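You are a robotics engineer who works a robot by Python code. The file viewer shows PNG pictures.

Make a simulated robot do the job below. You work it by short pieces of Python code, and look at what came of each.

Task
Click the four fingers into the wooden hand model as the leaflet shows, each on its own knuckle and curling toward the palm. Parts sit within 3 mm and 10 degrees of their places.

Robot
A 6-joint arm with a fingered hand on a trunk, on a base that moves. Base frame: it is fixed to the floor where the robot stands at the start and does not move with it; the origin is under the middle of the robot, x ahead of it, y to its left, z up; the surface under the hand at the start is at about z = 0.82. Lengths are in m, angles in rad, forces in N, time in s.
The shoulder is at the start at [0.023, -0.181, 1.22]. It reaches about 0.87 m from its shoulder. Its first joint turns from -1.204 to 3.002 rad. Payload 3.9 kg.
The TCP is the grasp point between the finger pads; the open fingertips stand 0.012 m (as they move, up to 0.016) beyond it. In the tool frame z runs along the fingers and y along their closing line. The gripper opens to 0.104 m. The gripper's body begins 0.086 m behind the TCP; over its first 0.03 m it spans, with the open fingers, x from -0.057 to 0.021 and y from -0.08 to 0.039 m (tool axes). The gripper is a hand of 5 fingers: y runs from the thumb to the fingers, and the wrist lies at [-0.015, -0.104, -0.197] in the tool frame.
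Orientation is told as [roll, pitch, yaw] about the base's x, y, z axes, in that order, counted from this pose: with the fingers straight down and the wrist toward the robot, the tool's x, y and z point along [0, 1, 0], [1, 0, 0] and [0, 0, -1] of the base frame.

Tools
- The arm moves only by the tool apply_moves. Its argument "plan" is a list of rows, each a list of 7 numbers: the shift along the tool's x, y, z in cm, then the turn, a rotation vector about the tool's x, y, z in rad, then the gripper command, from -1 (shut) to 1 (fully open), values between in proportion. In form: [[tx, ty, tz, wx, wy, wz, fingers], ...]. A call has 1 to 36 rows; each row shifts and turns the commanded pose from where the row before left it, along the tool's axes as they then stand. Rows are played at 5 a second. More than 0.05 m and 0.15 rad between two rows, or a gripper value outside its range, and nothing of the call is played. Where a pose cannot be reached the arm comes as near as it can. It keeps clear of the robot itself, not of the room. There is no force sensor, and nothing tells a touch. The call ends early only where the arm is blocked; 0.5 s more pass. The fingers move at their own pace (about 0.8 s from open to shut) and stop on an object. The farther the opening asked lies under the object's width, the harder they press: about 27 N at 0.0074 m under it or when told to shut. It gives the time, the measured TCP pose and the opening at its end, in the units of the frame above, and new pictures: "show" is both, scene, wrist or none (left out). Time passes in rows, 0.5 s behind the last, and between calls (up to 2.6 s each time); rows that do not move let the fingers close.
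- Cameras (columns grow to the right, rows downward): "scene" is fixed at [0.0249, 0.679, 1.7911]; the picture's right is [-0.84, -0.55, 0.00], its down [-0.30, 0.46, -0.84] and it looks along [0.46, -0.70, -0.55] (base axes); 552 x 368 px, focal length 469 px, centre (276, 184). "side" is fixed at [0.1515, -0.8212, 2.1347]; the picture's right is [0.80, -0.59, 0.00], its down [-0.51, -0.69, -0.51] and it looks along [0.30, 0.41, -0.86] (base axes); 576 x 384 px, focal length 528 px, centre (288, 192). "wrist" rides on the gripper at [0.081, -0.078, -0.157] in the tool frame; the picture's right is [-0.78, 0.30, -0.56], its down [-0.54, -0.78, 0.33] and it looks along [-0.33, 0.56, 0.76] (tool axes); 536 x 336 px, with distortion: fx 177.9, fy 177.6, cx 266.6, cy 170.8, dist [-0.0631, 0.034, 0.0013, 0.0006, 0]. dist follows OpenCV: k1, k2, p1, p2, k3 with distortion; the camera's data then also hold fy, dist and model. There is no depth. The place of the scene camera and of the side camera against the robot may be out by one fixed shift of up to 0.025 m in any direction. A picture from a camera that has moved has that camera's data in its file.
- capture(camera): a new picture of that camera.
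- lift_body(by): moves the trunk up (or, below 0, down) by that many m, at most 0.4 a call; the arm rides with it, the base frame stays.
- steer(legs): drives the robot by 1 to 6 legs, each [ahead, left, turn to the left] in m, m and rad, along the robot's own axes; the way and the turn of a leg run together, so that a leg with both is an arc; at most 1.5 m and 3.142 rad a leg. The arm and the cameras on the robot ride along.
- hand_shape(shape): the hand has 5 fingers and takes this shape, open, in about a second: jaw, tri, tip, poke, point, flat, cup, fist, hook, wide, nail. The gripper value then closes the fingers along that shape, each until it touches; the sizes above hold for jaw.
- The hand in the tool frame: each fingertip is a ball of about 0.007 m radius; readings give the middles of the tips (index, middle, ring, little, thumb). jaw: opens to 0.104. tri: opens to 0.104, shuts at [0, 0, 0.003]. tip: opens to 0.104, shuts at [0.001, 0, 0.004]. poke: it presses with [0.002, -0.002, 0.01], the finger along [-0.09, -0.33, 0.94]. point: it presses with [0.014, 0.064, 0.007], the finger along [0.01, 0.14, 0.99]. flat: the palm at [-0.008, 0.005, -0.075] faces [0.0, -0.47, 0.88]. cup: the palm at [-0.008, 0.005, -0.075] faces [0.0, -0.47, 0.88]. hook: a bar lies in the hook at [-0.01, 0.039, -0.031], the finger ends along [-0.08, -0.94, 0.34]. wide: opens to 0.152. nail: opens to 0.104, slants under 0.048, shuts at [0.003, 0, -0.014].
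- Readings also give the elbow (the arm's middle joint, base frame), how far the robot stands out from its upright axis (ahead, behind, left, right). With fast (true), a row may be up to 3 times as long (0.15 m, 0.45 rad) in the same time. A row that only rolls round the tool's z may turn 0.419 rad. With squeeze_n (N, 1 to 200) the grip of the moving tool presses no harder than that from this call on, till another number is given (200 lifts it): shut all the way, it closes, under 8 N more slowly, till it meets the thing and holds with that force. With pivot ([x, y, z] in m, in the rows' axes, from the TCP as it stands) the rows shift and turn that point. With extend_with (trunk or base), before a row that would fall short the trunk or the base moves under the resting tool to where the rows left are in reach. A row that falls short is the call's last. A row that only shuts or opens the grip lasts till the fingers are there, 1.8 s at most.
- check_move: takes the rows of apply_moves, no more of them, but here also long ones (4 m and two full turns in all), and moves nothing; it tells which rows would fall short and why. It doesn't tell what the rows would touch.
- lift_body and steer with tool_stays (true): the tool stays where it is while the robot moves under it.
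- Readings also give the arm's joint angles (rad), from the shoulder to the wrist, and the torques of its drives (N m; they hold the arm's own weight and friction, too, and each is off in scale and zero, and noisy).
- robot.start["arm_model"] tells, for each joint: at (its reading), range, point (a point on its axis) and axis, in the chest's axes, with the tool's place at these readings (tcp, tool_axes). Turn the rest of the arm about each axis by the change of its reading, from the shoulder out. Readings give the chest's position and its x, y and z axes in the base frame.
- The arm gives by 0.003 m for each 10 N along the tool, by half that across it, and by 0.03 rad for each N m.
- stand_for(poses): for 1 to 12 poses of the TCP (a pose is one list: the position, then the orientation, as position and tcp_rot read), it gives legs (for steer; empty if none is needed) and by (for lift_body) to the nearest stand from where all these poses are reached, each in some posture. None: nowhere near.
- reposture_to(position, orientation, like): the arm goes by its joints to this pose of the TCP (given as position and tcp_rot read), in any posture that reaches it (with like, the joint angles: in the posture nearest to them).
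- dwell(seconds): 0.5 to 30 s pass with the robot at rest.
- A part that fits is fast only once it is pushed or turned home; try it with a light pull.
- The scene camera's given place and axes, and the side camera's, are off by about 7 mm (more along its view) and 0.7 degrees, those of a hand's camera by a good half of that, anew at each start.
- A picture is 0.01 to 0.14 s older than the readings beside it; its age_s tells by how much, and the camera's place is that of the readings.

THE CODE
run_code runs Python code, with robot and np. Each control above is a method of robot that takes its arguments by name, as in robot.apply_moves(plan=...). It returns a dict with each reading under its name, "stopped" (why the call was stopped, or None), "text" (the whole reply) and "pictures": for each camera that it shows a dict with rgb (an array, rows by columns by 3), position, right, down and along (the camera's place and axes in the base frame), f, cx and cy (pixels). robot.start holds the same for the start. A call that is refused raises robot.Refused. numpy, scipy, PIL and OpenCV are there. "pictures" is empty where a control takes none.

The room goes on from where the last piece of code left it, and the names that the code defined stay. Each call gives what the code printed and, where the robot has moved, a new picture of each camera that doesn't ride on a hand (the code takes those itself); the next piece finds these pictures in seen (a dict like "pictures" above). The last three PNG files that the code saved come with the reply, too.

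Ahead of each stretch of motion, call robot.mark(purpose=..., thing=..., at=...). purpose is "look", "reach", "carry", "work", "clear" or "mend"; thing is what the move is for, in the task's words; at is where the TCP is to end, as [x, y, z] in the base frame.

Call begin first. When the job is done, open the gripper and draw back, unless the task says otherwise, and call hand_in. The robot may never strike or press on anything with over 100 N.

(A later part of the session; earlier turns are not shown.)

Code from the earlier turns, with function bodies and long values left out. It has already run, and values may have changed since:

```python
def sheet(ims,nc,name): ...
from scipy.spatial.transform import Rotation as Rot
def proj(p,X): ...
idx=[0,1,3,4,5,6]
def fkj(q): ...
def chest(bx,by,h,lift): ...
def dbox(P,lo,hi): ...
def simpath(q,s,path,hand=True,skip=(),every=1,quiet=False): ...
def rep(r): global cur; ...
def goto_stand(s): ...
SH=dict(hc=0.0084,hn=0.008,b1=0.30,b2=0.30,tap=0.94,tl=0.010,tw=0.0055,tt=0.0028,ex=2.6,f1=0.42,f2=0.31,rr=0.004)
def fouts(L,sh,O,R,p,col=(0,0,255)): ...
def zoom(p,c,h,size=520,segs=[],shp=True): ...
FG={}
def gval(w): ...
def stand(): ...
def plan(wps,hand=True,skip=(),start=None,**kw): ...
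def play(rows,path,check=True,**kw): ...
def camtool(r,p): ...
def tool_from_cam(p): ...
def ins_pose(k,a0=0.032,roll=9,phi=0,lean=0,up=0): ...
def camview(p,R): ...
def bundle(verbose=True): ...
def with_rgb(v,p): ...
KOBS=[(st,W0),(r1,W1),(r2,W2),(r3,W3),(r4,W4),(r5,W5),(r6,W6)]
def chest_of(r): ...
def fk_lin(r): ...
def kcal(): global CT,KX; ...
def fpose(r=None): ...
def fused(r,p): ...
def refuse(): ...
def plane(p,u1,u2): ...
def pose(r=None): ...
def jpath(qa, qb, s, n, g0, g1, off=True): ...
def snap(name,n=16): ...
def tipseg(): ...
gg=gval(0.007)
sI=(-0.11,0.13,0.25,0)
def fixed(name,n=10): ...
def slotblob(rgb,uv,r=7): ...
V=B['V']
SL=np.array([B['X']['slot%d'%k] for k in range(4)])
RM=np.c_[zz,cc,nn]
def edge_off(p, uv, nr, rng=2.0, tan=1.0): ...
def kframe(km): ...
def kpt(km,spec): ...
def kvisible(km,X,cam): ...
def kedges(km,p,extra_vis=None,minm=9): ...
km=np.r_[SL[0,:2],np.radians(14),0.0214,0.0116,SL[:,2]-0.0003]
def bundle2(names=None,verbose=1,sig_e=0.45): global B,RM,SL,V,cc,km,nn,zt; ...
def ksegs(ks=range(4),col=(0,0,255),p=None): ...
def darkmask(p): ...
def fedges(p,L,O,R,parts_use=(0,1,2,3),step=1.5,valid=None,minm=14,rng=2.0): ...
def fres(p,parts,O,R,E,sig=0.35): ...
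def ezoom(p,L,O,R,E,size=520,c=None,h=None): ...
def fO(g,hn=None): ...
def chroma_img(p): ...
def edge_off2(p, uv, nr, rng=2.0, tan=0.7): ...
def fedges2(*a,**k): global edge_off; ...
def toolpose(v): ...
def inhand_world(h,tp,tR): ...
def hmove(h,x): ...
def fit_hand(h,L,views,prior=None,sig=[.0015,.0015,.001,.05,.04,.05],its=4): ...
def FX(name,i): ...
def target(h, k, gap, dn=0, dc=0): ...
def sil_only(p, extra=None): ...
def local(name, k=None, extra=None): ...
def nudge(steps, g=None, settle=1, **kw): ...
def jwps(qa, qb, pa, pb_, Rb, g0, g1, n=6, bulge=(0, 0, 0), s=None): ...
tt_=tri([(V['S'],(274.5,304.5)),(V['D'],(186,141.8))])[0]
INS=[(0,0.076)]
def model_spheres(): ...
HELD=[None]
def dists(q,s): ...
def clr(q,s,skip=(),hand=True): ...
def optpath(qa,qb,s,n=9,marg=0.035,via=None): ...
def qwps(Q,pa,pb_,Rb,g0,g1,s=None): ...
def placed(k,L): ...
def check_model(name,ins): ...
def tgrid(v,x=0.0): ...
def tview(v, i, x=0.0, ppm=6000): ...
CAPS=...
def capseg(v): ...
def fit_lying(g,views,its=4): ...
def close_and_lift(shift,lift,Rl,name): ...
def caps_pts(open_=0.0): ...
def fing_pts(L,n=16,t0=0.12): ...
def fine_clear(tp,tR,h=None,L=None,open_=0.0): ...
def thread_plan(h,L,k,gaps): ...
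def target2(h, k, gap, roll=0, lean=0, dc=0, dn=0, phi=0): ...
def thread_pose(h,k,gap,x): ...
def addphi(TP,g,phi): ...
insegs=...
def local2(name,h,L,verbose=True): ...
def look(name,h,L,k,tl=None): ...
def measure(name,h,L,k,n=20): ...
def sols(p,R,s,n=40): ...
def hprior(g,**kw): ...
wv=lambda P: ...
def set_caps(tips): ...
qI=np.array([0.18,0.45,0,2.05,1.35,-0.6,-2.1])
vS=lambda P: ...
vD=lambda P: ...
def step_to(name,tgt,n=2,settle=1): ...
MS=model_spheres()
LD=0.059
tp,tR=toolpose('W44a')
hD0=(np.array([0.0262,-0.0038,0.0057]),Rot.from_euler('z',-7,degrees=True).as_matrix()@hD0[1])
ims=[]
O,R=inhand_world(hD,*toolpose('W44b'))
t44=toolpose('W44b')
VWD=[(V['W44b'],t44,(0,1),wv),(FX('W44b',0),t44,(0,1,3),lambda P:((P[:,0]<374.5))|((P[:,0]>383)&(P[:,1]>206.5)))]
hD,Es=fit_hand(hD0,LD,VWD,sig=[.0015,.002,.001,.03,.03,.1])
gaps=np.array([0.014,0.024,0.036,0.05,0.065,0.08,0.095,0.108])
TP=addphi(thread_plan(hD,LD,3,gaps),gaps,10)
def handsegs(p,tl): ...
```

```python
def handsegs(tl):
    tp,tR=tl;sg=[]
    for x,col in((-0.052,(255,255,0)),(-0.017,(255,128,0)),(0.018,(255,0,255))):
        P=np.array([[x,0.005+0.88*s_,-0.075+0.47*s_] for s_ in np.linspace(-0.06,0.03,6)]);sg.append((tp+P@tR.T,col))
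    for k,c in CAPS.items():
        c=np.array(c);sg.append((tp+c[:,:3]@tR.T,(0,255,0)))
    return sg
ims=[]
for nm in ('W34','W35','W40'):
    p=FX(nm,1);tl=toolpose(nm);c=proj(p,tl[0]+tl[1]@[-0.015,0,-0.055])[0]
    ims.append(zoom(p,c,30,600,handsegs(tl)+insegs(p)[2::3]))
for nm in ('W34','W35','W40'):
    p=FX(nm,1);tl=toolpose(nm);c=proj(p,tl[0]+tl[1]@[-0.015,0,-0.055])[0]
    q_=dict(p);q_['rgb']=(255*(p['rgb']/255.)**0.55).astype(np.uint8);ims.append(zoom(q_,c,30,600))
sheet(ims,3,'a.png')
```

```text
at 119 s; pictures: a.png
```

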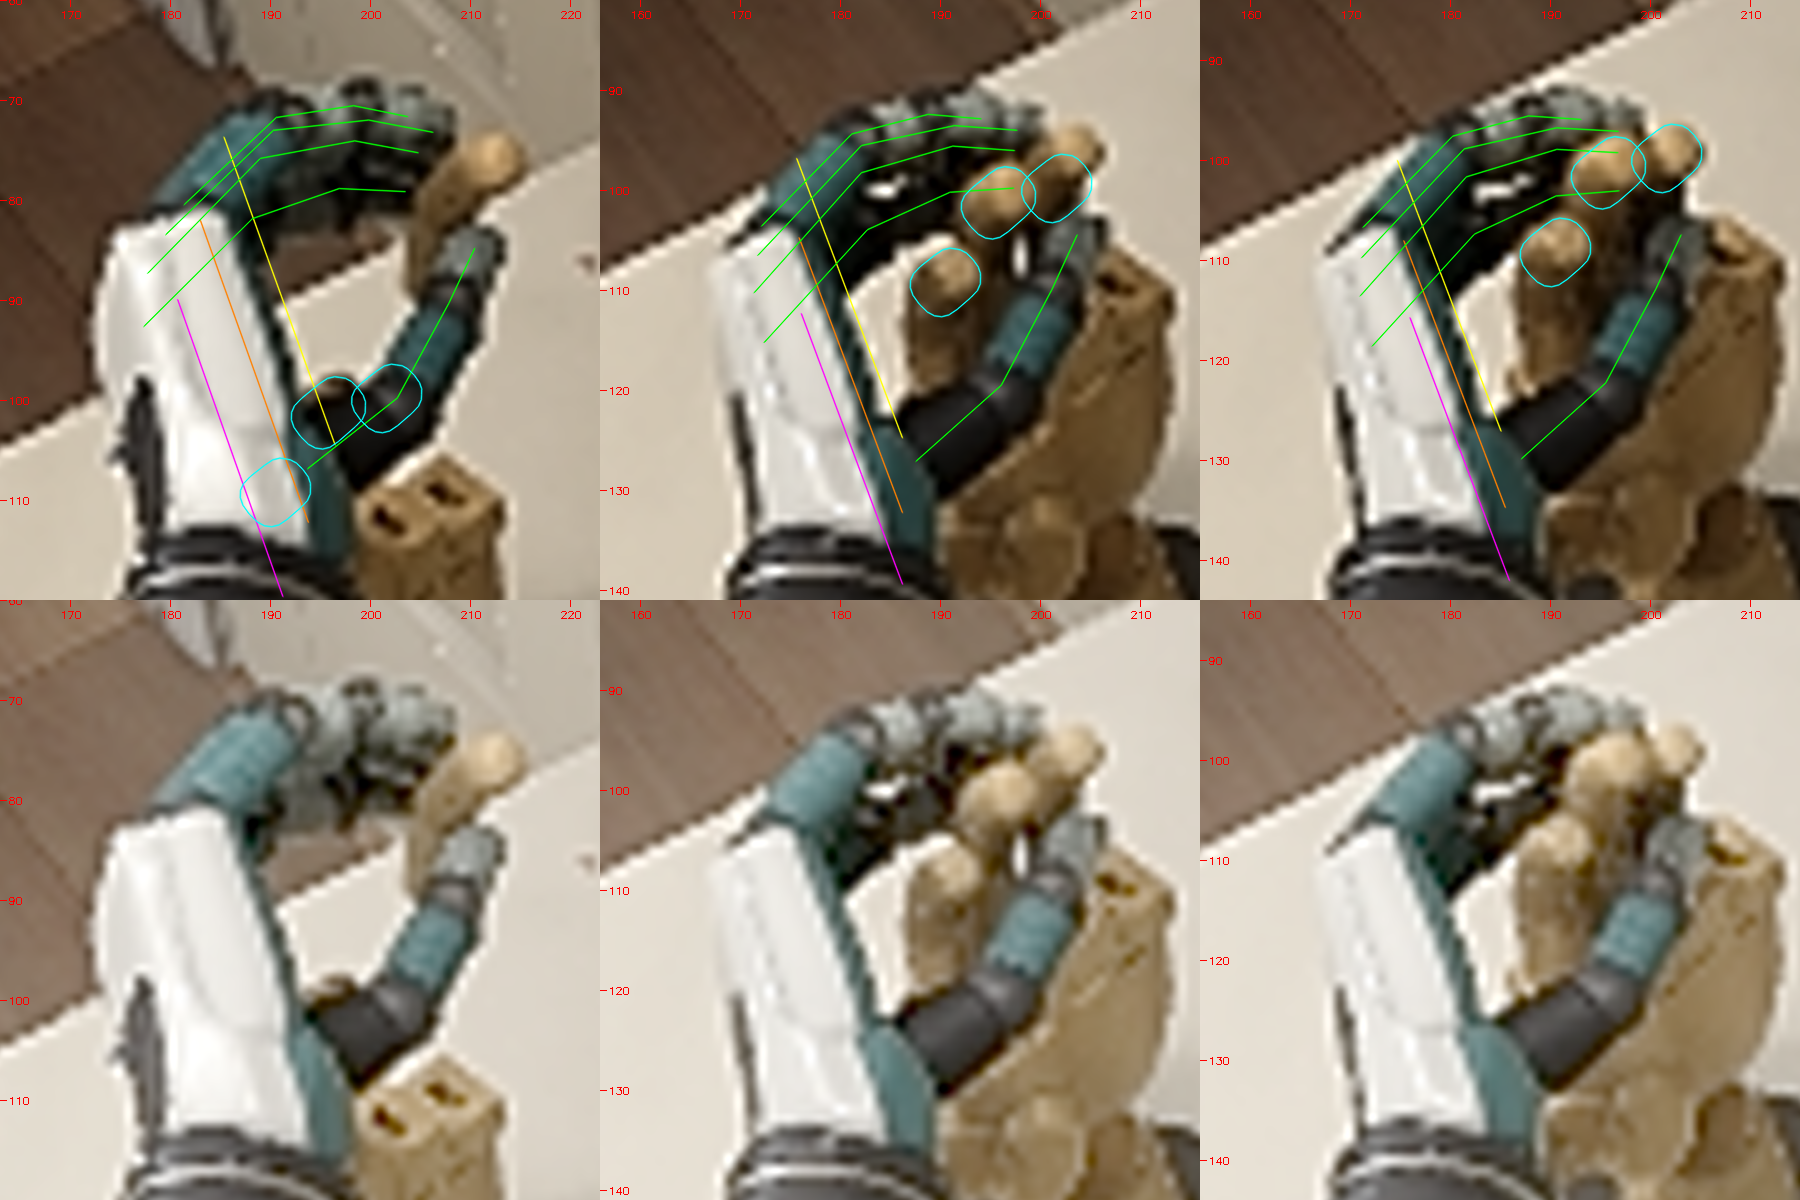

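```python
def table_clear(tp,tR,h,L):
    P,N=caps_pts();X=(tp+P[:,:3]@tR.T-SL[0])@RM;r=P[:,3];S0_=(SL-SL[0])@RM;out={}
    obs={'f%d'%k:fing_pts(L_)+np.r_[S0_[k],0] for k,L_ in INS};obs['mthumb']=np.c_[(MS[:5,:3]-SL[0])@RM,MS[:5,3]]
    for nm,O in obs.items():
        d=(np.linalg.norm(X[:,None]-O[None,:,:3],axis=2)-O[:,3]).min(1)-r;out[nm]={str(k):round(float(d[N==k].min())*1e3,1) for k in dict.fromkeys(N) if d[N==k].min()<0.015}
    for k in range(4):
        d=dbox(X,S0_[k]+[-0.08,-km[4],-km[3]/2],S0_[k]+[0,km[4],km[3]/2])-r;out['k%d'%k]={str(k):round(float(d[N==k].min())*1e3,1) for k in dict.fromkeys(N) if d[N==k].min()<0.015}
    return out
for gap,ro,ph in ((-0.003,0,0),(-0.003,-2,0),(-0.003,-2,-1.5),(0.014,1,0),(0.014,0,-2)):
    print(gap,ro,ph,table_clear(*target2(hD,3,gap,ro,phi=ph),hD,LD))
print((tt_-SL[0])@RM)
```

```text
-0.003 0 0 {'f0': {'thumb': 11.6, 'index': 11.5, 'middle': 10.8, 'ring': 9.7, 'little': 11.4, 'palm': 1.8}, 'f1': {'thumb': 10.4, 'index': 14.4, 'middle': 13.0, 'ring': 9.7, 'little': 7.9}, 'f2': {'thumb': 3.8, 'index': 9.7, 'middle': 9.2, 'ring': 5.1, 'little': -0.4}, 'mthumb': {'palm': 6.1, 'body': 11.7}, 'k0': {'thumb': 10.9, 'palm': 7.0}, 'k1': {'thumb': 6.9, 'index': 14.1}, 'k2': {'thumb': 7.2, 'index': 10.7}, 'k3': {'thumb': 14.9}}
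-0.003 -2 0 {'f0': {'thumb': 10.6, 'index': 12.7, 'middle': 12.3, 'ring': 11.8, 'little': 13.6, 'palm': 3.0}, 'f1': {'thumb': 9.4, 'middle': 14.8, 'ring': 11.7, 'little': 10.5}, 'f2': {'thumb': 2.8, 'index': 10.5, 'middle': 10.3, 'ring': 6.4, 'little': 1.1}, 'mthumb': {'palm': 7.0, 'body': 12.6}, 'k0': {'thumb': 10.8, 'palm': 6.7}, 'k1': {'thumb': 6.6, 'index': 14.4}, 'k2': {'thumb': 7.5, 'index': 10.5}, 'k3': {'index': 14.7}}
-0.003 -2 -1.5 {'f0': {'thumb': 10.8, 'index': 12.8, 'middle': 12.2, 'ring': 11.5, 'little': 12.6, 'palm': 4.0}, 'f1': {'thumb': 9.3, 'ring': 11.3, 'little': 9.4}, 'f2': {'thumb': 2.6, 'index': 10.0, 'middle': 9.4, 'ring': 5.2, 'little': -0.4}, 'mthumb': {'palm': 4.1, 'body': 10.0}, 'k0': {'thumb': 9.7, 'index': 14.8, 'palm': 5.5}, 'k1': {'thumb': 6.1, 'index': 13.7}, 'k2': {'thumb': 7.2, 'index': 10.1}, 'k3': {'index': 14.7}}
0.014 1 0 {'f0': {'thumb': 11.6, 'index': 11.5, 'middle': 14.9, 'palm': 4.6}, 'f1': {'thumb': 11.1, 'index': 13.7, 'ring': 13.5, 'little': 14.0}, 'f2': {'thumb': 4.2, 'index': 9.4, 'middle': 11.8, 'ring': 8.7, 'little': 6.8}, 'mthumb': {}, 'k0': {}, 'k1': {}, 'k2': {}, 'k3': {}}
0.014 0 -2 {'f0': {'thumb': 11.8, 'index': 12.0, 'palm': 6.3}, 'f1': {'thumb': 10.0, 'index': 14.5, 'ring': 14.4, 'little': 13.2}, 'f2': {'thumb': 3.3, 'index': 9.1, 'middle': 11.0, 'ring': 7.5, 'little': 6.2}, 'mthumb': {}, 'k0': {}, 'k1': {}, 'k2': {}, 'k3': {}}
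[-0.0208  0.0255 -0.0496]
at 119 s; pictures: none, as the robot has not moved
```

```python
sI2=(-0.1,0.135,0.25,0)
qn=np.array(cur['joint angles']);s=stand()
print([round(float(min(clr(qn,tuple(np.array(s)+(np.array(sI2)-s)*t)).values())),3) for t in np.linspace(0,1,5)])
r=rep(robot.steer(legs=[goto_stand(sI2)]));print(r['fingertips'])
q=snap('W45',16);fixed('W45',10);s=stand()
qT,_=simpath(qI,s,[target2(hD,3,0)]+TP,quiet=True)
qa=np.array(cur['joint angles']);Q=optpath(qa,qT,s,n=12,marg=0.04,via=[0.1,0.1,0,0,0,0,0])
cp,cR=chest(*s)
for q in Q:
    a,b,J,_=fkj(q);print(q[idx].round(2),(cp+cR@a).round(3),'sv %.3f'%np.linalg.svd(J)[1][-1],{k:round(float(v),3) for k,v in clr(q,s).items() if v<0.06},round(min(fine_clear(cp+cR@a,cR@b,hD,LD).values()),3))
wps=qwps(Q,pose()[0],*TP[-1],gg,gg);rows,path=plan(wps,wmax=0.135)
print([round(float(min(fine_clear(p_,R_,hD,LD).values())),3) for p_,R_,_ in path[-12:]])
print(robot.check_move(plan=rows)['text'][:300])
ims=[];O,R=inhand_world(hD,*toolpose('W45'))
for p,hw in ((V['W45'],35),(FX('W45',0),18),(FX('W45',1),18)):
    c=proj(p,O+R@[0.02,0.003,0])[0];ims.append(zoom(p,c,hw,520,fouts(LD,SH,O,R,p,(255,0,0))))
sheet(ims,3,'a.png')
```

```text
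[0.066, 0.066, 0.066, 0.066, 0.066]
leg [-0.0164  0.0917] 0.195
t 121.0 stopped None | p [0.5281, -0.3704, 0.8784] rot [0.085, 0.004, -0.811] w 0.0135 
 q [0.4, 0.843, 0.0, 1.281, 0.344, -1.243, 0.918] base [-0.1019, 0.1321, 0.257] chest [-0.1166, 0.1265, 1.2222] [0.9664, 0.2527, -0.047] 
 tq [10.48, 14.73, 0.12, 5.58, -1.29, 0.46, 0.2]
[[0.0064, 0.0133, 0.0038], [-0.0111, 0.0151, 0.0041], [-0.0279, 0.0114, 0.0005], [-0.0419, 0.0118, -0.012], [0.0001, -0.0107, 0.0021]]
kcal rms [0.0009 0.0008 0.001  0.0013 0.0014 0.0011] 96
W45 fk [ 0.5266 -0.3696  0.878 ] cam [ 0.5279 -0.3696  0.8787] read [0.5281, -0.3704, 0.8784]
[ 0.4   0.84  1.28  0.34 -1.24  0.92] [ 0.525 -0.368  0.883] sv 0.065 {} 0.288
[ 0.41  0.83  1.36  0.4  -1.24  0.74] [ 0.537 -0.332  0.898] sv 0.067 {} 0.256
[ 0.43  0.82  1.43  0.47 -1.24  0.55] [ 0.548 -0.296  0.915] sv 0.069 {} 0.227
[ 0.44  0.8   1.51  0.53 -1.23  0.37] [ 0.557 -0.26   0.933] sv 0.071 {} 0.2
[ 0.46  0.78  1.57  0.59 -1.22  0.19] [ 0.565 -0.223  0.951] sv 0.073 {} 0.18
[ 0.48  0.75  1.64  0.65 -1.2   0.01] [ 0.571 -0.187  0.969] sv 0.075 {} 0.168
[ 0.49  0.73  1.7   0.71 -1.19 -0.17] [ 0.576 -0.15   0.989] sv 0.077 {} 0.16
[ 0.51  0.69  1.75  0.77 -1.16 -0.35] [ 0.579 -0.113  1.009] sv 0.078 {} 0.141
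[ 0.52  0.66  1.8   0.83 -1.14 -0.53] [ 0.581 -0.077  1.03 ] sv 0.079 {} 0.103
[ 0.54  0.62  1.85  0.89 -1.12 -0.71] [ 0.581 -0.041  1.051] sv 0.078 {} 0.073
[ 0.55  0.58  1.88  0.95 -1.09 -0.89] [ 0.579 -0.005  1.073] sv 0.077 {'model': 0.043} 0.052
[ 0.57  0.53  1.91  1.01 -1.06 -1.07] [0.575 0.03  1.095] sv 0.075 {'model': 0.027} 0.039
[ 0.58  0.47  1.94  1.06 -1.03 -1.26] [0.57  0.064 1.118] sv 0.072 {'model': 0.015} 0.032
20 rows [ 0.58  0.47  1.94  1.06 -1.03 -1.26] {'mg': 0.57, 'sv': 0.066, 'e': 0.0, 'model': 0.015}
[0.166, 0.161, 0.158, 0.14, 0.116, 0.094, 0.074, 0.059, 0.047, 0.04, 0.031, 0.032]
every row is in reach
fingertips at the last pose, as now bent (base frame): [[0.57, 0.079, 1.116], [0.579, 0.076, 1.131], [0.585, 0.067, 1.145], [0.58, 0.061, 1.163], [0.574, 0.055, 1.114]]
at 121 s; pictures: scene, side, a.png
```

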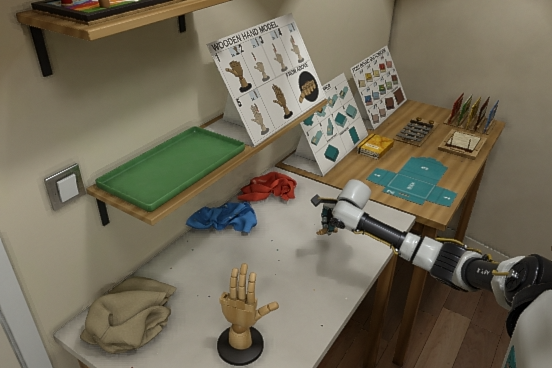

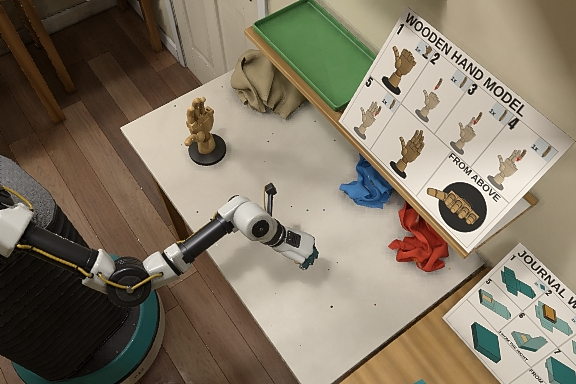

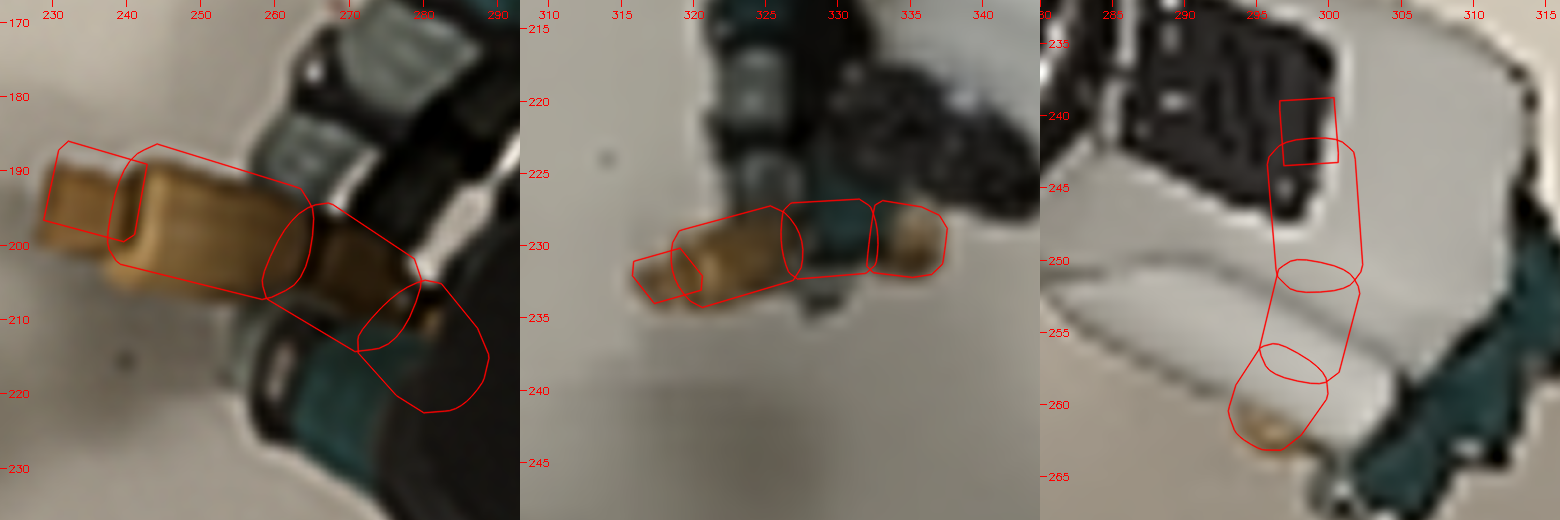

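```python
t45=toolpose('W45')
VWD=[(V['W45'],t45,(0,1),wv),(FX('W45',0),t45,(0,1,3),lambda P:((P[:,0]<325.5)&((P[:,0]<321)|(P[:,1]>231)))|((P[:,0]>333.5)&(P[:,1]>229))),(FX('W45',1),t45,(3,),lambda P:(P[:,1]>260.5+(P[:,0]-293)*0.45))]
hD1=hD
hs=(hD1[0]+[0,-0.002,0.001],Rot.from_euler('z',-3,degrees=True).as_matrix()@hD1[1])
hD,Es=fit_hand(hs,LD,VWD,sig=[.0015,.002,.002,.1,.06,.1],its=5)
q=snap('W45b',16)
ims=[];O,R=inhand_world(hD,*t45)
for p,hw in ((V['W45'],35),(FX('W45',0),18),(FX('W45',1),18)):
    c=proj(p,O+R@[0.02,0.003,0])[0];ims.append(zoom(p,c,hw,520,fouts(LD,SH,O,R,p,(255,0,0))))
for nm in ('W44a','W44b','W45b'): ims.append(zoom(V[nm],(260,202),35,520))
sheet(ims,3,'a.png')
```

```text
dx [-0.0001 -0.     -0.     -0.0035  0.0369 -0.0325  0.3098] 
 sd [0.0002 0.0003 0.0006 0.0701 0.0206 0.0098 0.1128] cost 11.1/75 
 tenon tip [ 0.0367 -0.01    0.0048] base [ 0.027  -0.0067  0.0042] a [-0.9471  0.3162 -0.0556] n [-0.0498  0.0265  0.9984]
kcal rms [0.0009 0.0008 0.0009 0.0013 0.0014 0.0011] 98
W45b fk [ 0.5267 -0.3697  0.8781] cam [ 0.5279 -0.3696  0.8787] read [0.5281, -0.3704, 0.8784]
at 121 s; pictures: a.png
```

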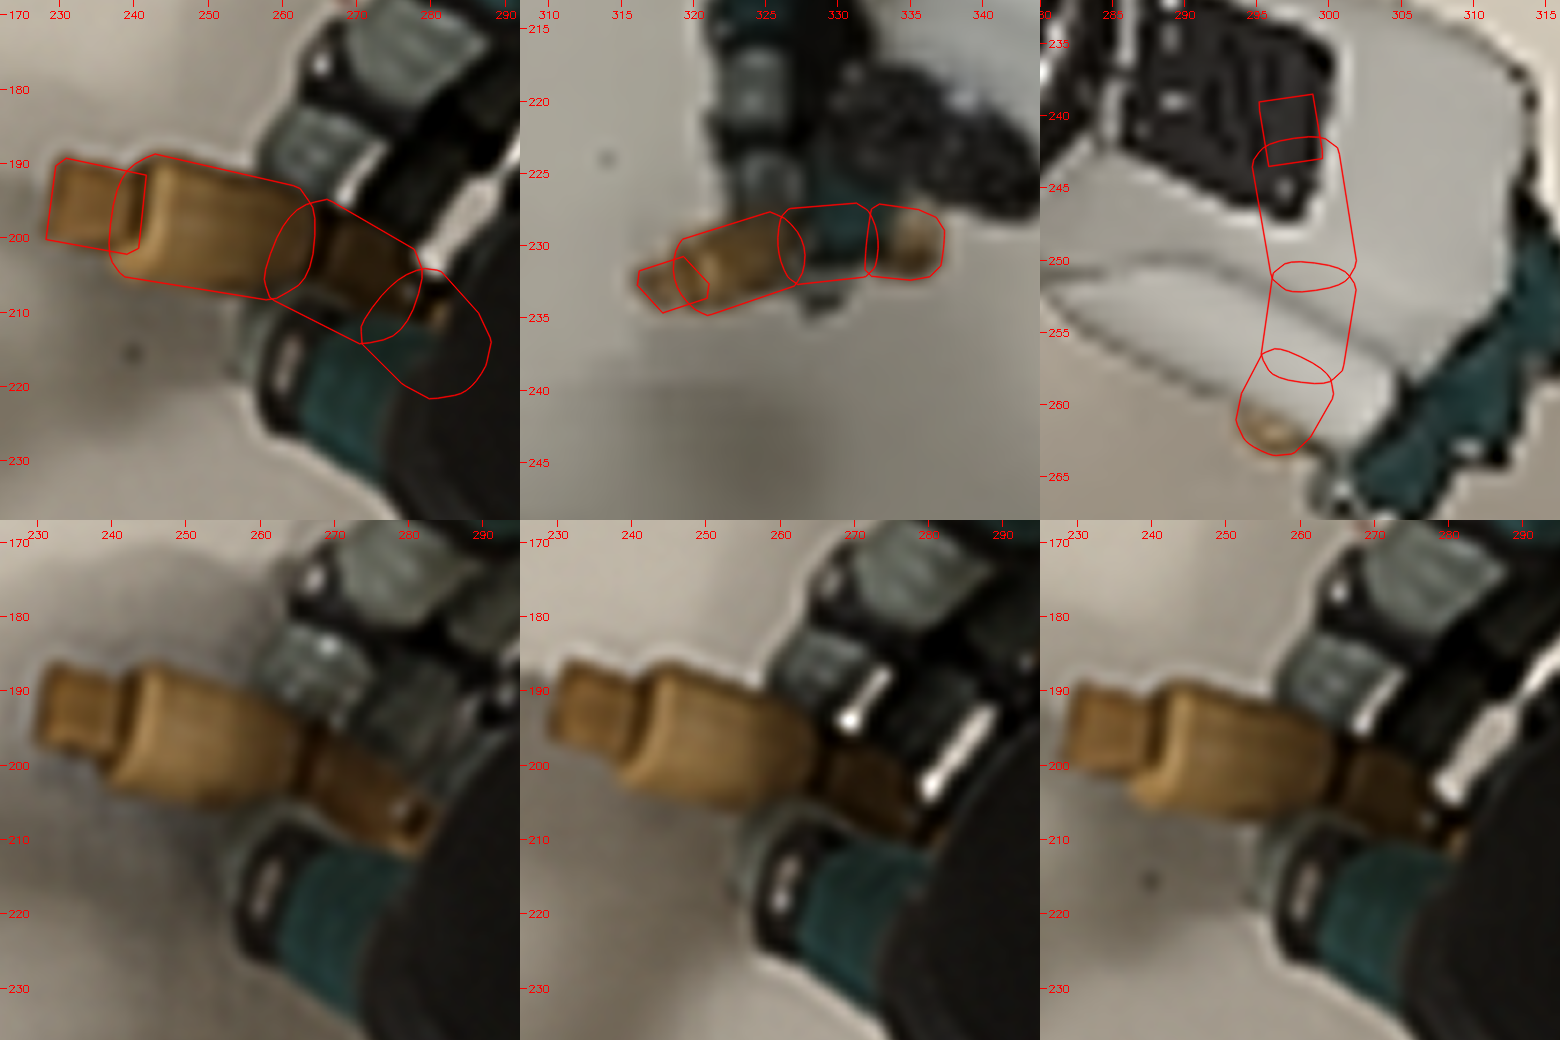

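```python
set_caps([[0.0064, 0.0133, 0.0038], [-0.0111, 0.0151, 0.0041], [-0.0279, 0.0114, 0.0005], [-0.0419, 0.0118, -0.012], [0.0001, -0.0107, 0.0021]])
for gap,ro,ph in ((-0.003,0,0),(-0.003,-3,0),(-0.003,-5,0),(-0.003,-5,2),(0.0,-3,1),(0.005,-3,0),(0.014,0,0),(0.014,-2,0)):
    print(gap,ro,ph,{k:{a:b for a,b in v.items() if b<7} for k,v in table_clear(*target2(hD,3,gap,ro,phi=ph),hD,LD).items() if any(b<7 for b in v.values())})
print([ (k['time'],k['width'],k['fingertips']) for k,_ in KOBS if k['time']>82 and k['time']<103][::2])
```

```text
-0.003 0 0 {'f0': {'palm': 2.7}, 'f1': {'little': 4.1}, 'f2': {'thumb': 2.8, 'ring': 2.9, 'little': -4.1}, 'mthumb': {'palm': -0.6, 'body': 4.4}, 'k0': {'thumb': 6.5, 'palm': 6.8}, 'k1': {'thumb': 4.4}, 'k2': {'thumb': 5.7}}
-0.003 -3 0 {'f0': {'palm': 4.4}, 'f2': {'thumb': 1.4, 'ring': 5.0, 'little': -1.8}, 'mthumb': {'palm': 0.8, 'body': 5.7}, 'k0': {'thumb': 6.1, 'palm': 6.6}, 'k1': {'thumb': 3.9}, 'k2': {'thumb': 6.1}}
-0.003 -5 0 {'f0': {'palm': 5.6}, 'f1': {'thumb': 6.6}, 'f2': {'thumb': 0.4, 'ring': 6.2, 'little': -0.2}, 'mthumb': {'palm': 1.7, 'body': 6.5}, 'k0': {'thumb': 6.0, 'palm': 6.5}, 'k1': {'thumb': 3.6}, 'k2': {'thumb': 6.3}}
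-0.003 -5 2 {'f0': {'palm': 4.6}, 'f1': {'thumb': 6.6}, 'f2': {'thumb': 0.7, 'little': 1.7}, 'mthumb': {'palm': 5.3}, 'k1': {'thumb': 4.3}, 'k2': {'thumb': 6.8}}
0.0 -3 1 {'f0': {'palm': 4.4}, 'f2': {'thumb': 1.5, 'ring': 6.5, 'little': 0.6}, 'mthumb': {'palm': 5.3}, 'k1': {'thumb': 6.1}}
0.005 -3 0 {'f0': {'palm': 6.0}, 'f2': {'thumb': 1.2, 'ring': 6.7, 'little': 2.3}}
0.014 0 0 {'f0': {'palm': 6.4}, 'f2': {'thumb': 2.9, 'little': 4.4}}
0.014 -2 0 {'f2': {'thumb': 1.7, 'little': 6.3}}
[(82.7, 0.0177, [[0.0057, 0.0165, 0.0032], [-0.0113, 0.0152, 0.0024], [-0.0266, 0.013, 0.0004], [-0.0432, 0.0134, -0.0126], [0.0013, -0.0098, 0.0012]]), (86.9, 0.0161, [[0.0067, 0.0145, 0.0044], [-0.0113, 0.0152, 0.0024], [-0.028, 0.0121, 0.0002], [-0.0426, 0.0133, -0.0115], [0.0013, -0.0098, 0.0012]]), (96.7, 0.0152, [[0.0061, 0.0138, 0.0032], [-0.0112, 0.0144, 0.0024], [-0.0279, 0.0113, 0.0002], [-0.0426, 0.0133, -0.0115], [0.0004, -0.01, 0.0023]]), (99.0, 0.0157, [[0.0061, 0.0138, 0.0032], [-0.0112, 0.0144, 0.0024], [-0.0281, 0.0124, 0.0009], [-0.0426, 0.0133, -0.0115], [0.0004, -0.01, 0.0023]]), (101.5, 0.0157, [[0.0062, 0.0135, 0.0024], [-0.0119, 0.0139, 0.0034], [-0.0275, 0.0109, 0.0008], [-0.0426, 0.0133, -0.0115], [-0.0002, -0.0111, 0.0018]])]
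at 121 s; pictures: none, as the robot has not moved
```

```python
HOV=dict(roll=-0.3,lean=0,phi=1.0)
TP=addphi(thread_plan(hD,LD,3,gaps),gaps,6)
for g_,pr in zip(gaps,TP):
    print(g_,pr[0].round(3),{str(a):round(float(v)*1e3,1) for a,v in fine_clear(*pr,hD,LD).items() if v<0.025})
s=stand()
qT,_=simpath(qI,s,[target2(hD,3,0)]+TP,quiet=True)
qa=np.array(cur['joint angles']);Q=optpath(qa,qT,s,n=12,marg=0.04,via=[0.1,0.1,0,0,0,0,0])
wps=qwps(Q,pose()[0],*TP[-1],gg,gg);rows,path=plan(wps,wmax=0.12,vmax=0.03)
print([round(float(min(fine_clear(p_,R_,hD,LD).values())),3) for p_,R_,_ in path[-12:]])
print(robot.check_move(plan=rows)['text'][:300])
```

```text
gap 14 [0. 0.] [0. 0. 0.] {'thumb': 2.9, 'index': 9.6, 'ring': 8.6, 'little': 5.5, 'palm': 6.0, 'held': 5.0}
gap 24 [5.6 1. ] [ 0.8  0.9 -1.9] {'thumb': 5.1, 'index': 8.9, 'ring': 10.8, 'palm': 5.9, 'held': 6.3}
gap 36 [12.5  1.6] [ 2.2  3.1 -3.2] {'thumb': 5.5, 'index': 7.8, 'palm': 5.9, 'held': 8.2}
gap 50 [19.4  2.6] [ 3.3  5.2 -3.2] {'thumb': 6.9, 'index': 9.3, 'palm': 7.6, 'held': 8.9}
gap 65 [25.1  3.8] [ 4.1  6.3 -2.5] {'held': 9.0}
gap 80 [29.8  4.7] [ 4.7  7.1 -1.7] {}
gap 95 [33.8  5.4] [ 5.3  7.7 -0.8] {}
gap 108 [37.6  6.1] [ 5.8  8.2 -0.1] {}
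0.014 [0.552 0.098 1.025] {'thumb': 2.9, 'index': 9.6, 'middle': 12.2, 'ring': 8.6, 'little': 5.5, 'palm': 6.0, 'body': 21.5, 'held': 5.0}
0.024 [0.554 0.092 1.035] {'thumb': 5.1, 'index': 8.9, 'middle': 12.1, 'ring': 10.8, 'little': 12.2, 'palm': 5.9, 'held': 6.3}
0.036 [0.556 0.086 1.047] {'thumb': 5.5, 'index': 7.8, 'middle': 14.1, 'ring': 16.2, 'little': 21.7, 'palm': 5.9, 'held': 8.2}
0.05 [0.559 0.079 1.061] {'thumb': 6.9, 'index': 9.7, 'middle': 18.0, 'ring': 24.0, 'palm': 8.1, 'held': 8.7}
0.065 [0.562 0.074 1.076] {'thumb': 14.8, 'index': 14.7, 'palm': 17.1, 'held': 8.1}
0.08 [0.564 0.07  1.091] {'thumb': 24.0, 'index': 22.9, 'held': 10.8}
0.095 [0.565 0.066 1.106] {'held': 20.5}
0.108 [0.567 0.063 1.119] {}
23 rows [ 0.5   0.48  1.98  1.05 -0.86 -1.33] {'mg': 0.53, 'sv': 0.065, 'e': 0.0, 'model': 0.015}
[0.161, 0.157, 0.139, 0.117, 0.097, 0.078, 0.062, 0.05, 0.041, 0.036, 0.031, 0.032]
every row is in reach
fingertips at the last pose, as now bent (base frame): [[0.567, 0.078, 1.116], [0.574, 0.074, 1.133], [0.578, 0.064, 1.147], [0.571, 0.057, 1.163], [0.57, 0.053, 1.114]]
at 121 s; pictures: scene, side
```

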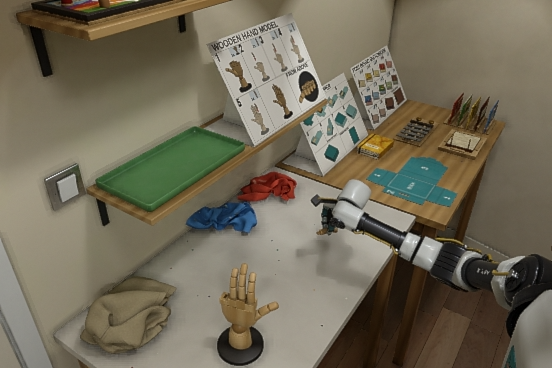

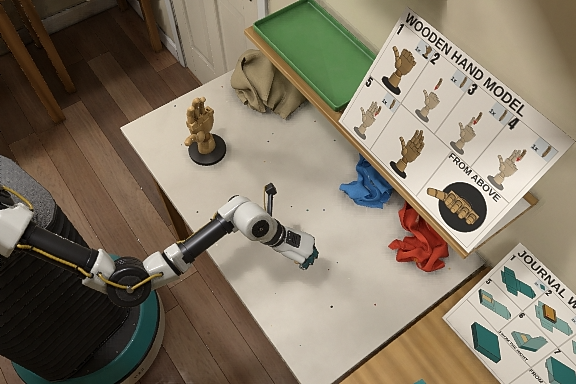

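```python
robot.mark(purpose='carry',thing='little finger',at=[float(v) for v in target(hD,3,0)[0]])
r=play(rows,path,check=False)
snap('W46',20);fixed('W46',12);local2('W46',hD,LD)
ims=[];O,R=inhand_world(hD,*toolpose('W46'))
for p,hw in ((V['W46'],50),(FX('W46',0),22),(FX('W46',1),16)):
    c=proj(p,O+R@[0.02,0.003,0])[0]
    ims.append(zoom(p,c,hw,520,fouts(LD,SH,O,R,p,(255,0,0))+insegs(p)+ksegs(p=p)))
for p,hw in ((V['W46'],50),(FX('W46',0),22),(FX('W46',1),16)):
    c=proj(p,O+R@[0.02,0.003,0])[0];ims.append(zoom(p,c,hw,520))
sheet(ims,3,'a.png')
```

```text
t 126.1 stopped None | p [0.5694, 0.0645, 1.121] rot [-1.221, -0.396, 1.684] w 0.0144 
 q [0.499, 0.464, 0.0, 1.997, 1.031, -0.883, -1.321] base [-0.1019, 0.132, 0.257] chest [-0.115, 0.1277, 1.2225] [0.9664, 0.2526, -0.0474] 
 tq [12.47, 6.32, 0.08, 5.43, -0.27, 1.11, 0.19]
 err mm [1.4 1.8 1.1] deg [-0.1   0.01  0.18]
 tips [[0.0049, 0.0134, 0.0047], [-0.0111, 0.0141, 0.0035], [-0.0269, 0.0115, 0.0], [-0.0419, 0.0118, -0.012], [0.0001, -0.0107, 0.0021]]
kcal rms [0.0009 0.0008 0.001  0.0013 0.0014 0.0011] 100
W46 fk [0.5684 0.0645 1.1198] cam [0.5683 0.0649 1.1206] read [0.5694, 0.0645, 1.121]
local 5 [50, 18, 25] [-0.0008  0.0001 -0.      0.0007  0.0005 -0.0004  0.4528] cost 30.7
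at 126 s; pictures: scene, side, a.png
```

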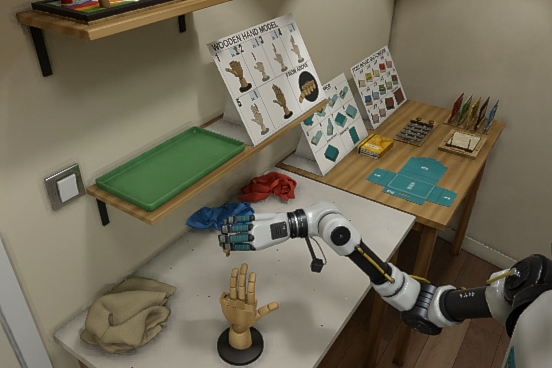

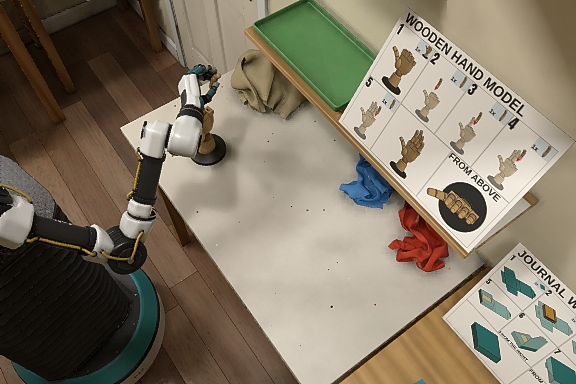

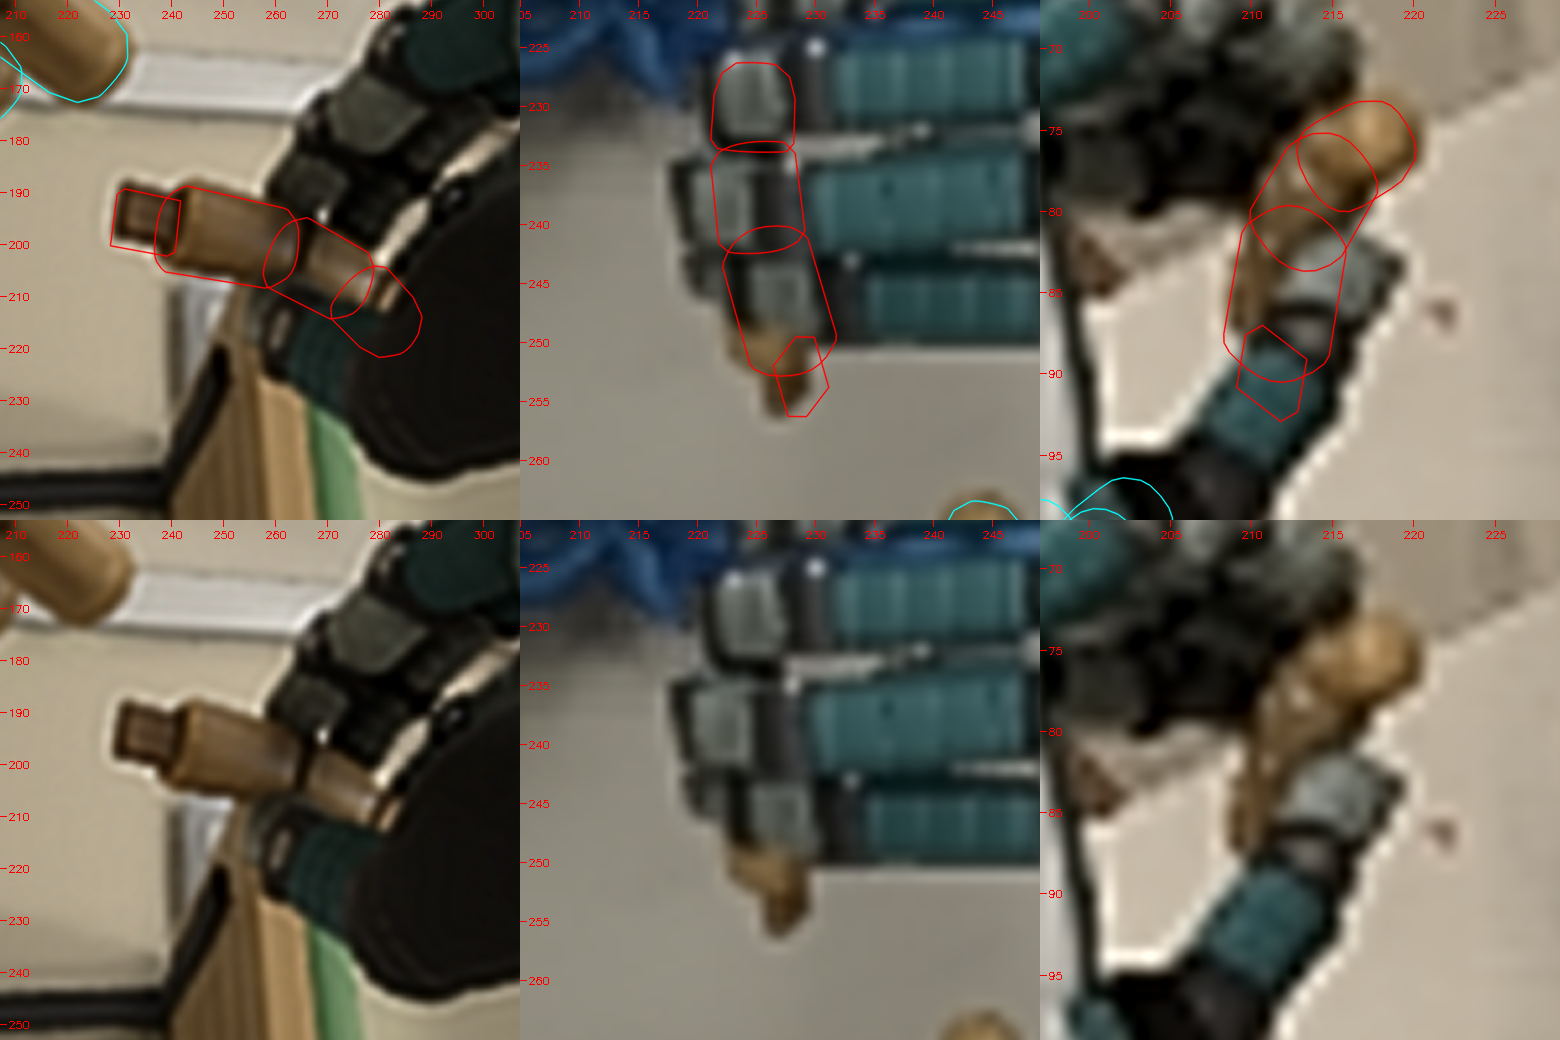

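```python
t46=toolpose('W46');print(t46[0])
vS=lambda P:(P[:,1]>250.8)|((P[:,0]<224.5)&(P[:,1]>249))
vD=lambda P:((P[:,0]>216)&(P[:,1]<80.5))|((P[:,0]<210.5)&(P[:,1]>81)&(P[:,1]<86.5))
VWD=[(V['W46'],t46,(0,1),lambda P:(P[:,0]<254)&((P[:,1]<200)|(P[:,0]<247))),(FX('W46',0),t46,(0,1),vS),(FX('W46',1),t46,(1,2,3),vD)]
hD2=hD
hs=(hD2[0]+[0,0.001,0.002],Rot.from_euler('zy',[2,-3],degrees=True).as_matrix()@hD2[1])
hD,Es=fit_hand(hs,LD,VWD,sig=[.0015,.002,.002,.06,.08,.08],its=6)
print([sum(len(e[1]) for e in E_) for E_ in Es])
ims=[];O,R=inhand_world(hD,*t46)
for p,hw in ((V['W46'],35),(FX('W46',0),18),(FX('W46',1),13)):
    c=proj(p,O+R@[0.02,0.003,0])[0]
    ims.append(zoom(p,c,hw,560,fouts(LD,SH,O,R,p,(255,0,0))))
sheet(ims,3,'a.png')
set_caps([[0.0064, 0.0133, 0.0038], [-0.0111, 0.0145, 0.0041], [-0.0279, 0.0114, 0.0005], [-0.0419, 0.0118, -0.012], [0.0001, -0.0107, 0.0021]])
for gap,ro,ph in ((-0.003,0,0),(-0.003,-2,0),(-0.003,-2,-2),(0.0,0,0),(0.005,0,0),(0.014,0,0),(0.014,2,-2)):
    print(gap,ro,ph,{k:{a:b for a,b in v.items() if b<7} for k,v in table_clear(*target2(hD,3,gap,ro,phi=ph),hD,LD).items() if any(b<7 for b in v.values())})
```

```text
[0.5687 0.0645 1.1191]
dx [-0.0009  0.0013  0.0014 -0.0041  0.0437  0.0022  0.2209] 
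 sd [0.0002 0.0002 0.0004 0.0453 0.0109 0.007  0.1171] cost 12.7/77 
 tenon tip [ 0.0361 -0.0073  0.007 ] base [ 0.0262 -0.0044  0.0064] a [-0.9577  0.2804 -0.0651] n [-0.0594  0.0286  0.9978]
[35, 15, 20]
-0.003 0 0 {'f0': {'palm': 4.2}, 'f1': {'little': 4.0}, 'f2': {'thumb': 3.4, 'index': 6.6, 'middle': 5.8, 'ring': 1.5, 'little': -5.4}, 'mthumb': {'palm': 0.8, 'body': 6.8}, 'k1': {'thumb': 4.7}, 'k2': {'thumb': 5.5}}
-0.003 -2 0 {'f0': {'palm': 5.2}, 'f1': {'little': 6.6}, 'f2': {'thumb': 2.4, 'middle': 6.9, 'ring': 2.8, 'little': -3.7}, 'mthumb': {'palm': 1.7}, 'k1': {'thumb': 4.4}, 'k2': {'thumb': 5.8}}
-0.003 -2 -2 {'f0': {'palm': 6.9}, 'f1': {'little': 5.0}, 'f2': {'thumb': 2.2, 'index': 6.7, 'middle': 5.7, 'ring': 1.1, 'little': -5.3}, 'mthumb': {'palm': -2.2, 'body': 4.3}, 'k0': {'palm': 5.9}, 'k1': {'thumb': 3.6}, 'k2': {'thumb': 5.4}}
0.0 0 0 {'f0': {'palm': 4.9}, 'f1': {'little': 4.9}, 'f2': {'thumb': 3.2, 'index': 6.8, 'middle': 6.2, 'ring': 2.1, 'little': -4.0}, 'mthumb': {'palm': 3.8}, 'k1': {'thumb': 6.4}}
0.005 0 0 {'f0': {'palm': 5.7}, 'f1': {'little': 6.7}, 'f2': {'thumb': 3.2, 'index': 6.8, 'ring': 3.2, 'little': -1.6}}
0.014 0 0 {'f2': {'thumb': 3.5, 'index': 6.8, 'ring': 5.8, 'little': 3.5}}
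0.014 2 -2 {'f2': {'thumb': 4.1, 'index': 5.0, 'middle': 6.5, 'ring': 2.8, 'little': 0.3}}
at 126 s; pictures: a.png
```

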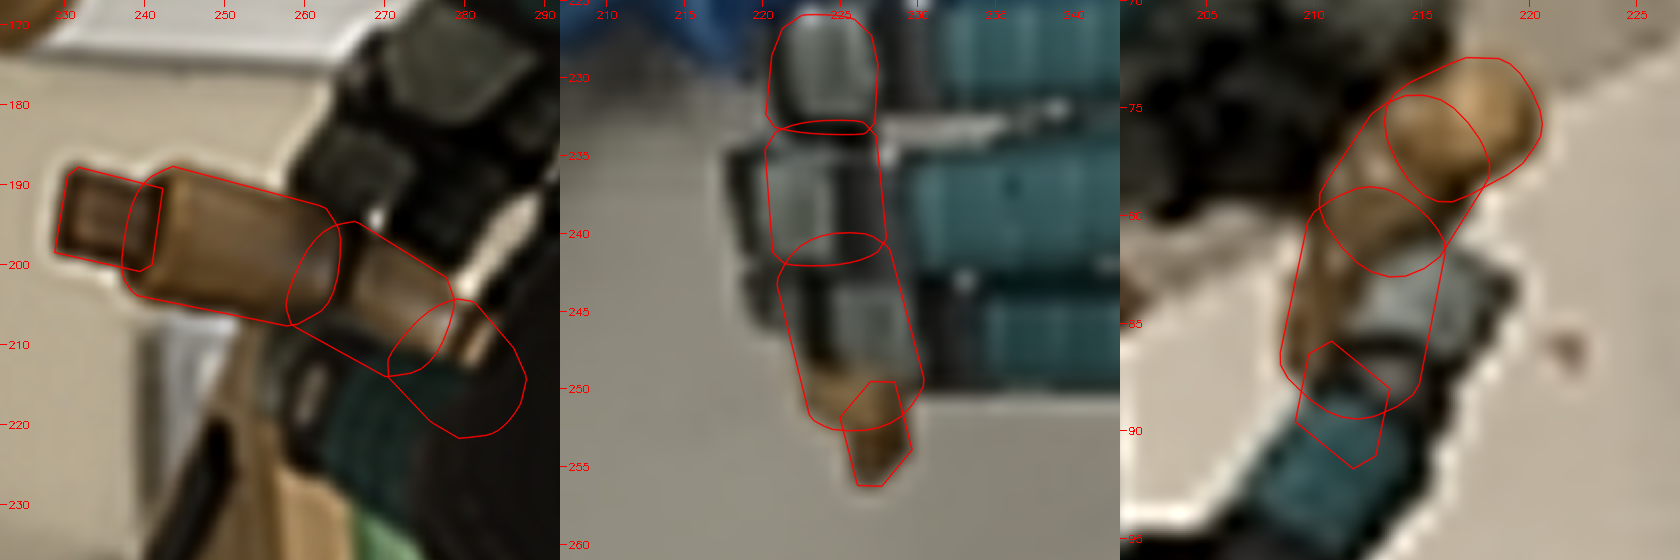

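```python
def pose3(h,gap,r1=0,p1=0,lean=0,r2=0,p2=0,dc=0,dn=0):
    p,R=target2(h,3,gap,r1,lean,dc,dn,p1);piv=p+R@[0,0.002,0.004];dR=Rot.from_rotvec(RM@np.radians([0,-p2,r2])).as_matrix()
    return piv+dR@(p-piv),dR@R
def show(pr,h,lim=6.5): return {k:{a:b for a,b in v.items() if b<lim} for k,v in table_clear(*pr,h,LD).items() if any(b<lim for b in v.values())}
for a in [(-0.0025,-2,3,0,-2,0),(-0.0025,-2,3,0,-2,1),(-0.0025,-2,3,2,-2,1),(-0.0025,-2,3,-2,-2,1),(-0.0025,-2,3,0,-3,1),(-0.0025,-1.5,2.5,0,-3,2),(0,-2,3,0,-2,1),(0.005,-2,3,0,0,0),(0.010,-1,2,0,0,0),(0.014,-0.5,1.5,0,0,0),(0.014,0,1,0,0,0)]:
    print(a,show(pose3(hD,*a),hD))
```

```text
(-0.0025, -2, 3, 0, -2, 0) {'f0': {'palm': 4.0}, 'f2': {'thumb': 2.8, 'ring': 6.1, 'little': 0.5}}
(-0.0025, -2, 3, 0, -2, 1) {'f0': {'palm': 3.9}, 'f2': {'thumb': 2.8, 'little': 1.1}}
(-0.0025, -2, 3, 2, -2, 1) {'f0': {'palm': 2.4}, 'f2': {'thumb': 3.5, 'ring': 6.2, 'little': 1.0}}
(-0.0025, -2, 3, -2, -2, 1) {'f0': {'palm': 5.5}, 'f2': {'thumb': 2.0, 'little': 1.3}, 'k1': {'thumb': 6.0}}
(-0.0025, -2, 3, 0, -3, 1) {'f0': {'palm': 4.2}, 'f2': {'thumb': 2.8, 'little': 1.6}}
(-0.0025, -1.5, 2.5, 0, -3, 2) {'f0': {'palm': 4.0}, 'f2': {'thumb': 3.0, 'little': 1.4}}
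(0, -2, 3, 0, -2, 1) {'f0': {'palm': 4.3}, 'f2': {'thumb': 2.9, 'little': 2.2}}
(0.005, -2, 3, 0, 0, 0) {'f0': {'palm': 4.8}, 'f2': {'thumb': 2.7, 'little': 3.1}}
(0.01, -1, 2, 0, 0, 0) {'f0': {'palm': 6.0}, 'f2': {'thumb': 3.1, 'little': 3.8}}
(0.014, -0.5, 1.5, 0, 0, 0) {'f2': {'thumb': 3.4, 'little': 5.1}}
(0.014, 0, 1, 0, 0, 0) {'f2': {'thumb': 3.7, 'little': 4.3}}
at 126 s; pictures: none, as the robot has not moved
```

```python
HOV=dict(roll=0,lean=0,phi=1.5)
gaps=np.array([0.014,0.024,0.036,0.05,0.065,0.08,0.095])
TP=addphi(thread_plan(hD,LD,3,gaps),gaps,4)
st=toolpose('W46')
rowsa,patha=plan([(p_,R_,gg) for p_,R_ in TP[5:1:-1]],start=st,vmax=0.011,wmax=0.05,ease=False)
rowsb,pathb=plan([(*TP[1],gg),(*target2(hD,3,0.0185,dn=0.0006,dc=0.0012,**HOV),gg)],start=TP[2],vmax=0.0055,ease=False)
for p_,R_,_ in patha+pathb:
    c=fine_clear(p_,R_,hD,LD);O,R=inhand_world(hD,p_,R_);print(((O-SL[3])@RM*1e3).round(1),{str(a):round(float(v)*1e3,1) for a,v in c.items() if v<0.010})
```

```text
gap 14 [0. 0.] [0. 0. 0.] {'thumb': 3.7, 'index': 7.4, 'middle': 10.0, 'ring': 7.2, 'little': 4.7, 'palm': 6.7, 'held': 5.1}
gap 24 [4.6 1.6] [ 1.2  0.8 -1.7] {'thumb': 5.2, 'index': 7.6, 'middle': 10.8, 'ring': 10.2, 'little': 11.5, 'palm': 6.3, 'held': 6.9}
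gap 36 [10.9  2.7] [ 3.   3.  -2.7] {'thumb': 5.6, 'index': 7.3, 'palm': 6.2, 'held': 8.9}
gap 50 [17.4  3.9] [ 4.4  5.2 -2.5] {'thumb': 6.3, 'index': 9.1, 'palm': 7.8, 'held': 10.0}
gap 65 [22.7  5.1] [ 5.6  7.  -1.9] {'held': 9.4}
gap 80 [27.2  6.1] [ 6.7  8.5 -1.1] {'held': 11.7}
gap 95 [31.3  7.1] [ 7.7 10.  -0.4] {}
8 rows [ 0.31  0.33  1.97  1.07 -0.66 -1.73] {'mg': 0.53, 'sv': 0.054, 'e': 0.0, 'model': -0.004, 'self': 0.038}
4 rows [ 0.29  0.34  1.93  1.22 -0.64 -1.95] {'mg': 0.55, 'sv': 0.049, 'e': 0.0, 'model': -0.006, 'self': 0.036}
[100.7  29.1   3.2] {}
[91.3 26.8  2.2] {}
[81.9 24.5  1.2] {}
[72.4 22.   1.2] {'held': 8.4}
[63.1 19.5  1.3] {'held': 8.9}
[53.8 16.7  1.4] {'thumb': 7.9, 'palm': 9.7, 'held': 9.6}
[44.8 13.3  1.6] {'thumb': 4.8, 'index': 8.0, 'palm': 7.1, 'held': 9.4}
[36.   9.6  1.8] {'thumb': 5.6, 'index': 7.3, 'palm': 6.2, 'held': 8.9}
[31.6  7.6  1.7] {'thumb': 6.3, 'index': 7.4, 'palm': 5.9, 'held': 8.0}
[27.1  5.6  1.6] {'thumb': 5.8, 'index': 7.5, 'palm': 6.0, 'held': 7.3}
[22.7  3.5  1.4] {'thumb': 4.9, 'index': 7.5, 'ring': 9.8, 'palm': 6.3, 'held': 6.7}
[18.5  1.2  0.9] {'thumb': 3.7, 'index': 7.6, 'ring': 8.9, 'little': 7.5, 'palm': 6.4, 'held': 5.8}
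at 126 s; pictures: none, as the robot has not moved
```

```python
r=play(rowsa+rowsb+[[0,0,0,0,0,0,gg]],patha+pathb)
measure('W47',hD,LD,3)
```

```text
check: every row is in reach
fingertips at the last pose, as now bent (base frame): [[0.55, 0.108, 1.026], [0.552, 0.105, 1.042], [0.552, 0.097, 1.056], [0.542, 0.091, 1.072], [0.554, 0.083, 1.024]]
t 129.0 stopped None | p [0.5509, 0.0937, 1.0283] rot [-1.478, -0.285, 1.777] w 0.0144 
 q [0.274, 0.344, 0.0, 1.955, 1.203, -0.641, -1.932] base [-0.1019, 0.132, 0.257] chest [-0.1155, 0.1278, 1.2225] [0.9664, 0.2526, -0.047] 
 tq [11.16, 4.26, 0.16, 6.61, -0.15, 0.84, 0.16]
 err mm [-0.2 -2.  -0.3] deg [ 0.05 -0.04 -0.19]
 tips [[0.0049, 0.0134, 0.0047], [-0.0111, 0.0141, 0.0035], [-0.0273, 0.0114, 0.0022], [-0.0419, 0.0118, -0.012], [0.0001, -0.0107, 0.0021]]
kcal rms [0.0009 0.0008 0.0009 0.0013 0.0014 0.0011] 102
W47 fk [0.5511 0.0929 1.0277] cam [0.5508 0.0934 1.0267] read [0.5509, 0.0937, 1.0283]
local 12 [6, 0, 0] [-0.     -0.0002  0.0002 -0.0001 -0.0001 -0.0001  0.0786] cost 4.7
tenon tip rel slot (a,c,n) mm [ 7.7  2.7 -0. ] shoulder [18.   2.7  0.2] tilt deg [-0.2 -1.5  0.1]
   by joints [ 7.9  3.1 -0.1] room {'thumb': 5.1, 'index': 5.9, 'ring': 7.3, 'little': 6.1, 'palm': 6.1, 'held': 5.3}
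at 129 s; pictures: scene, side, a.png
```

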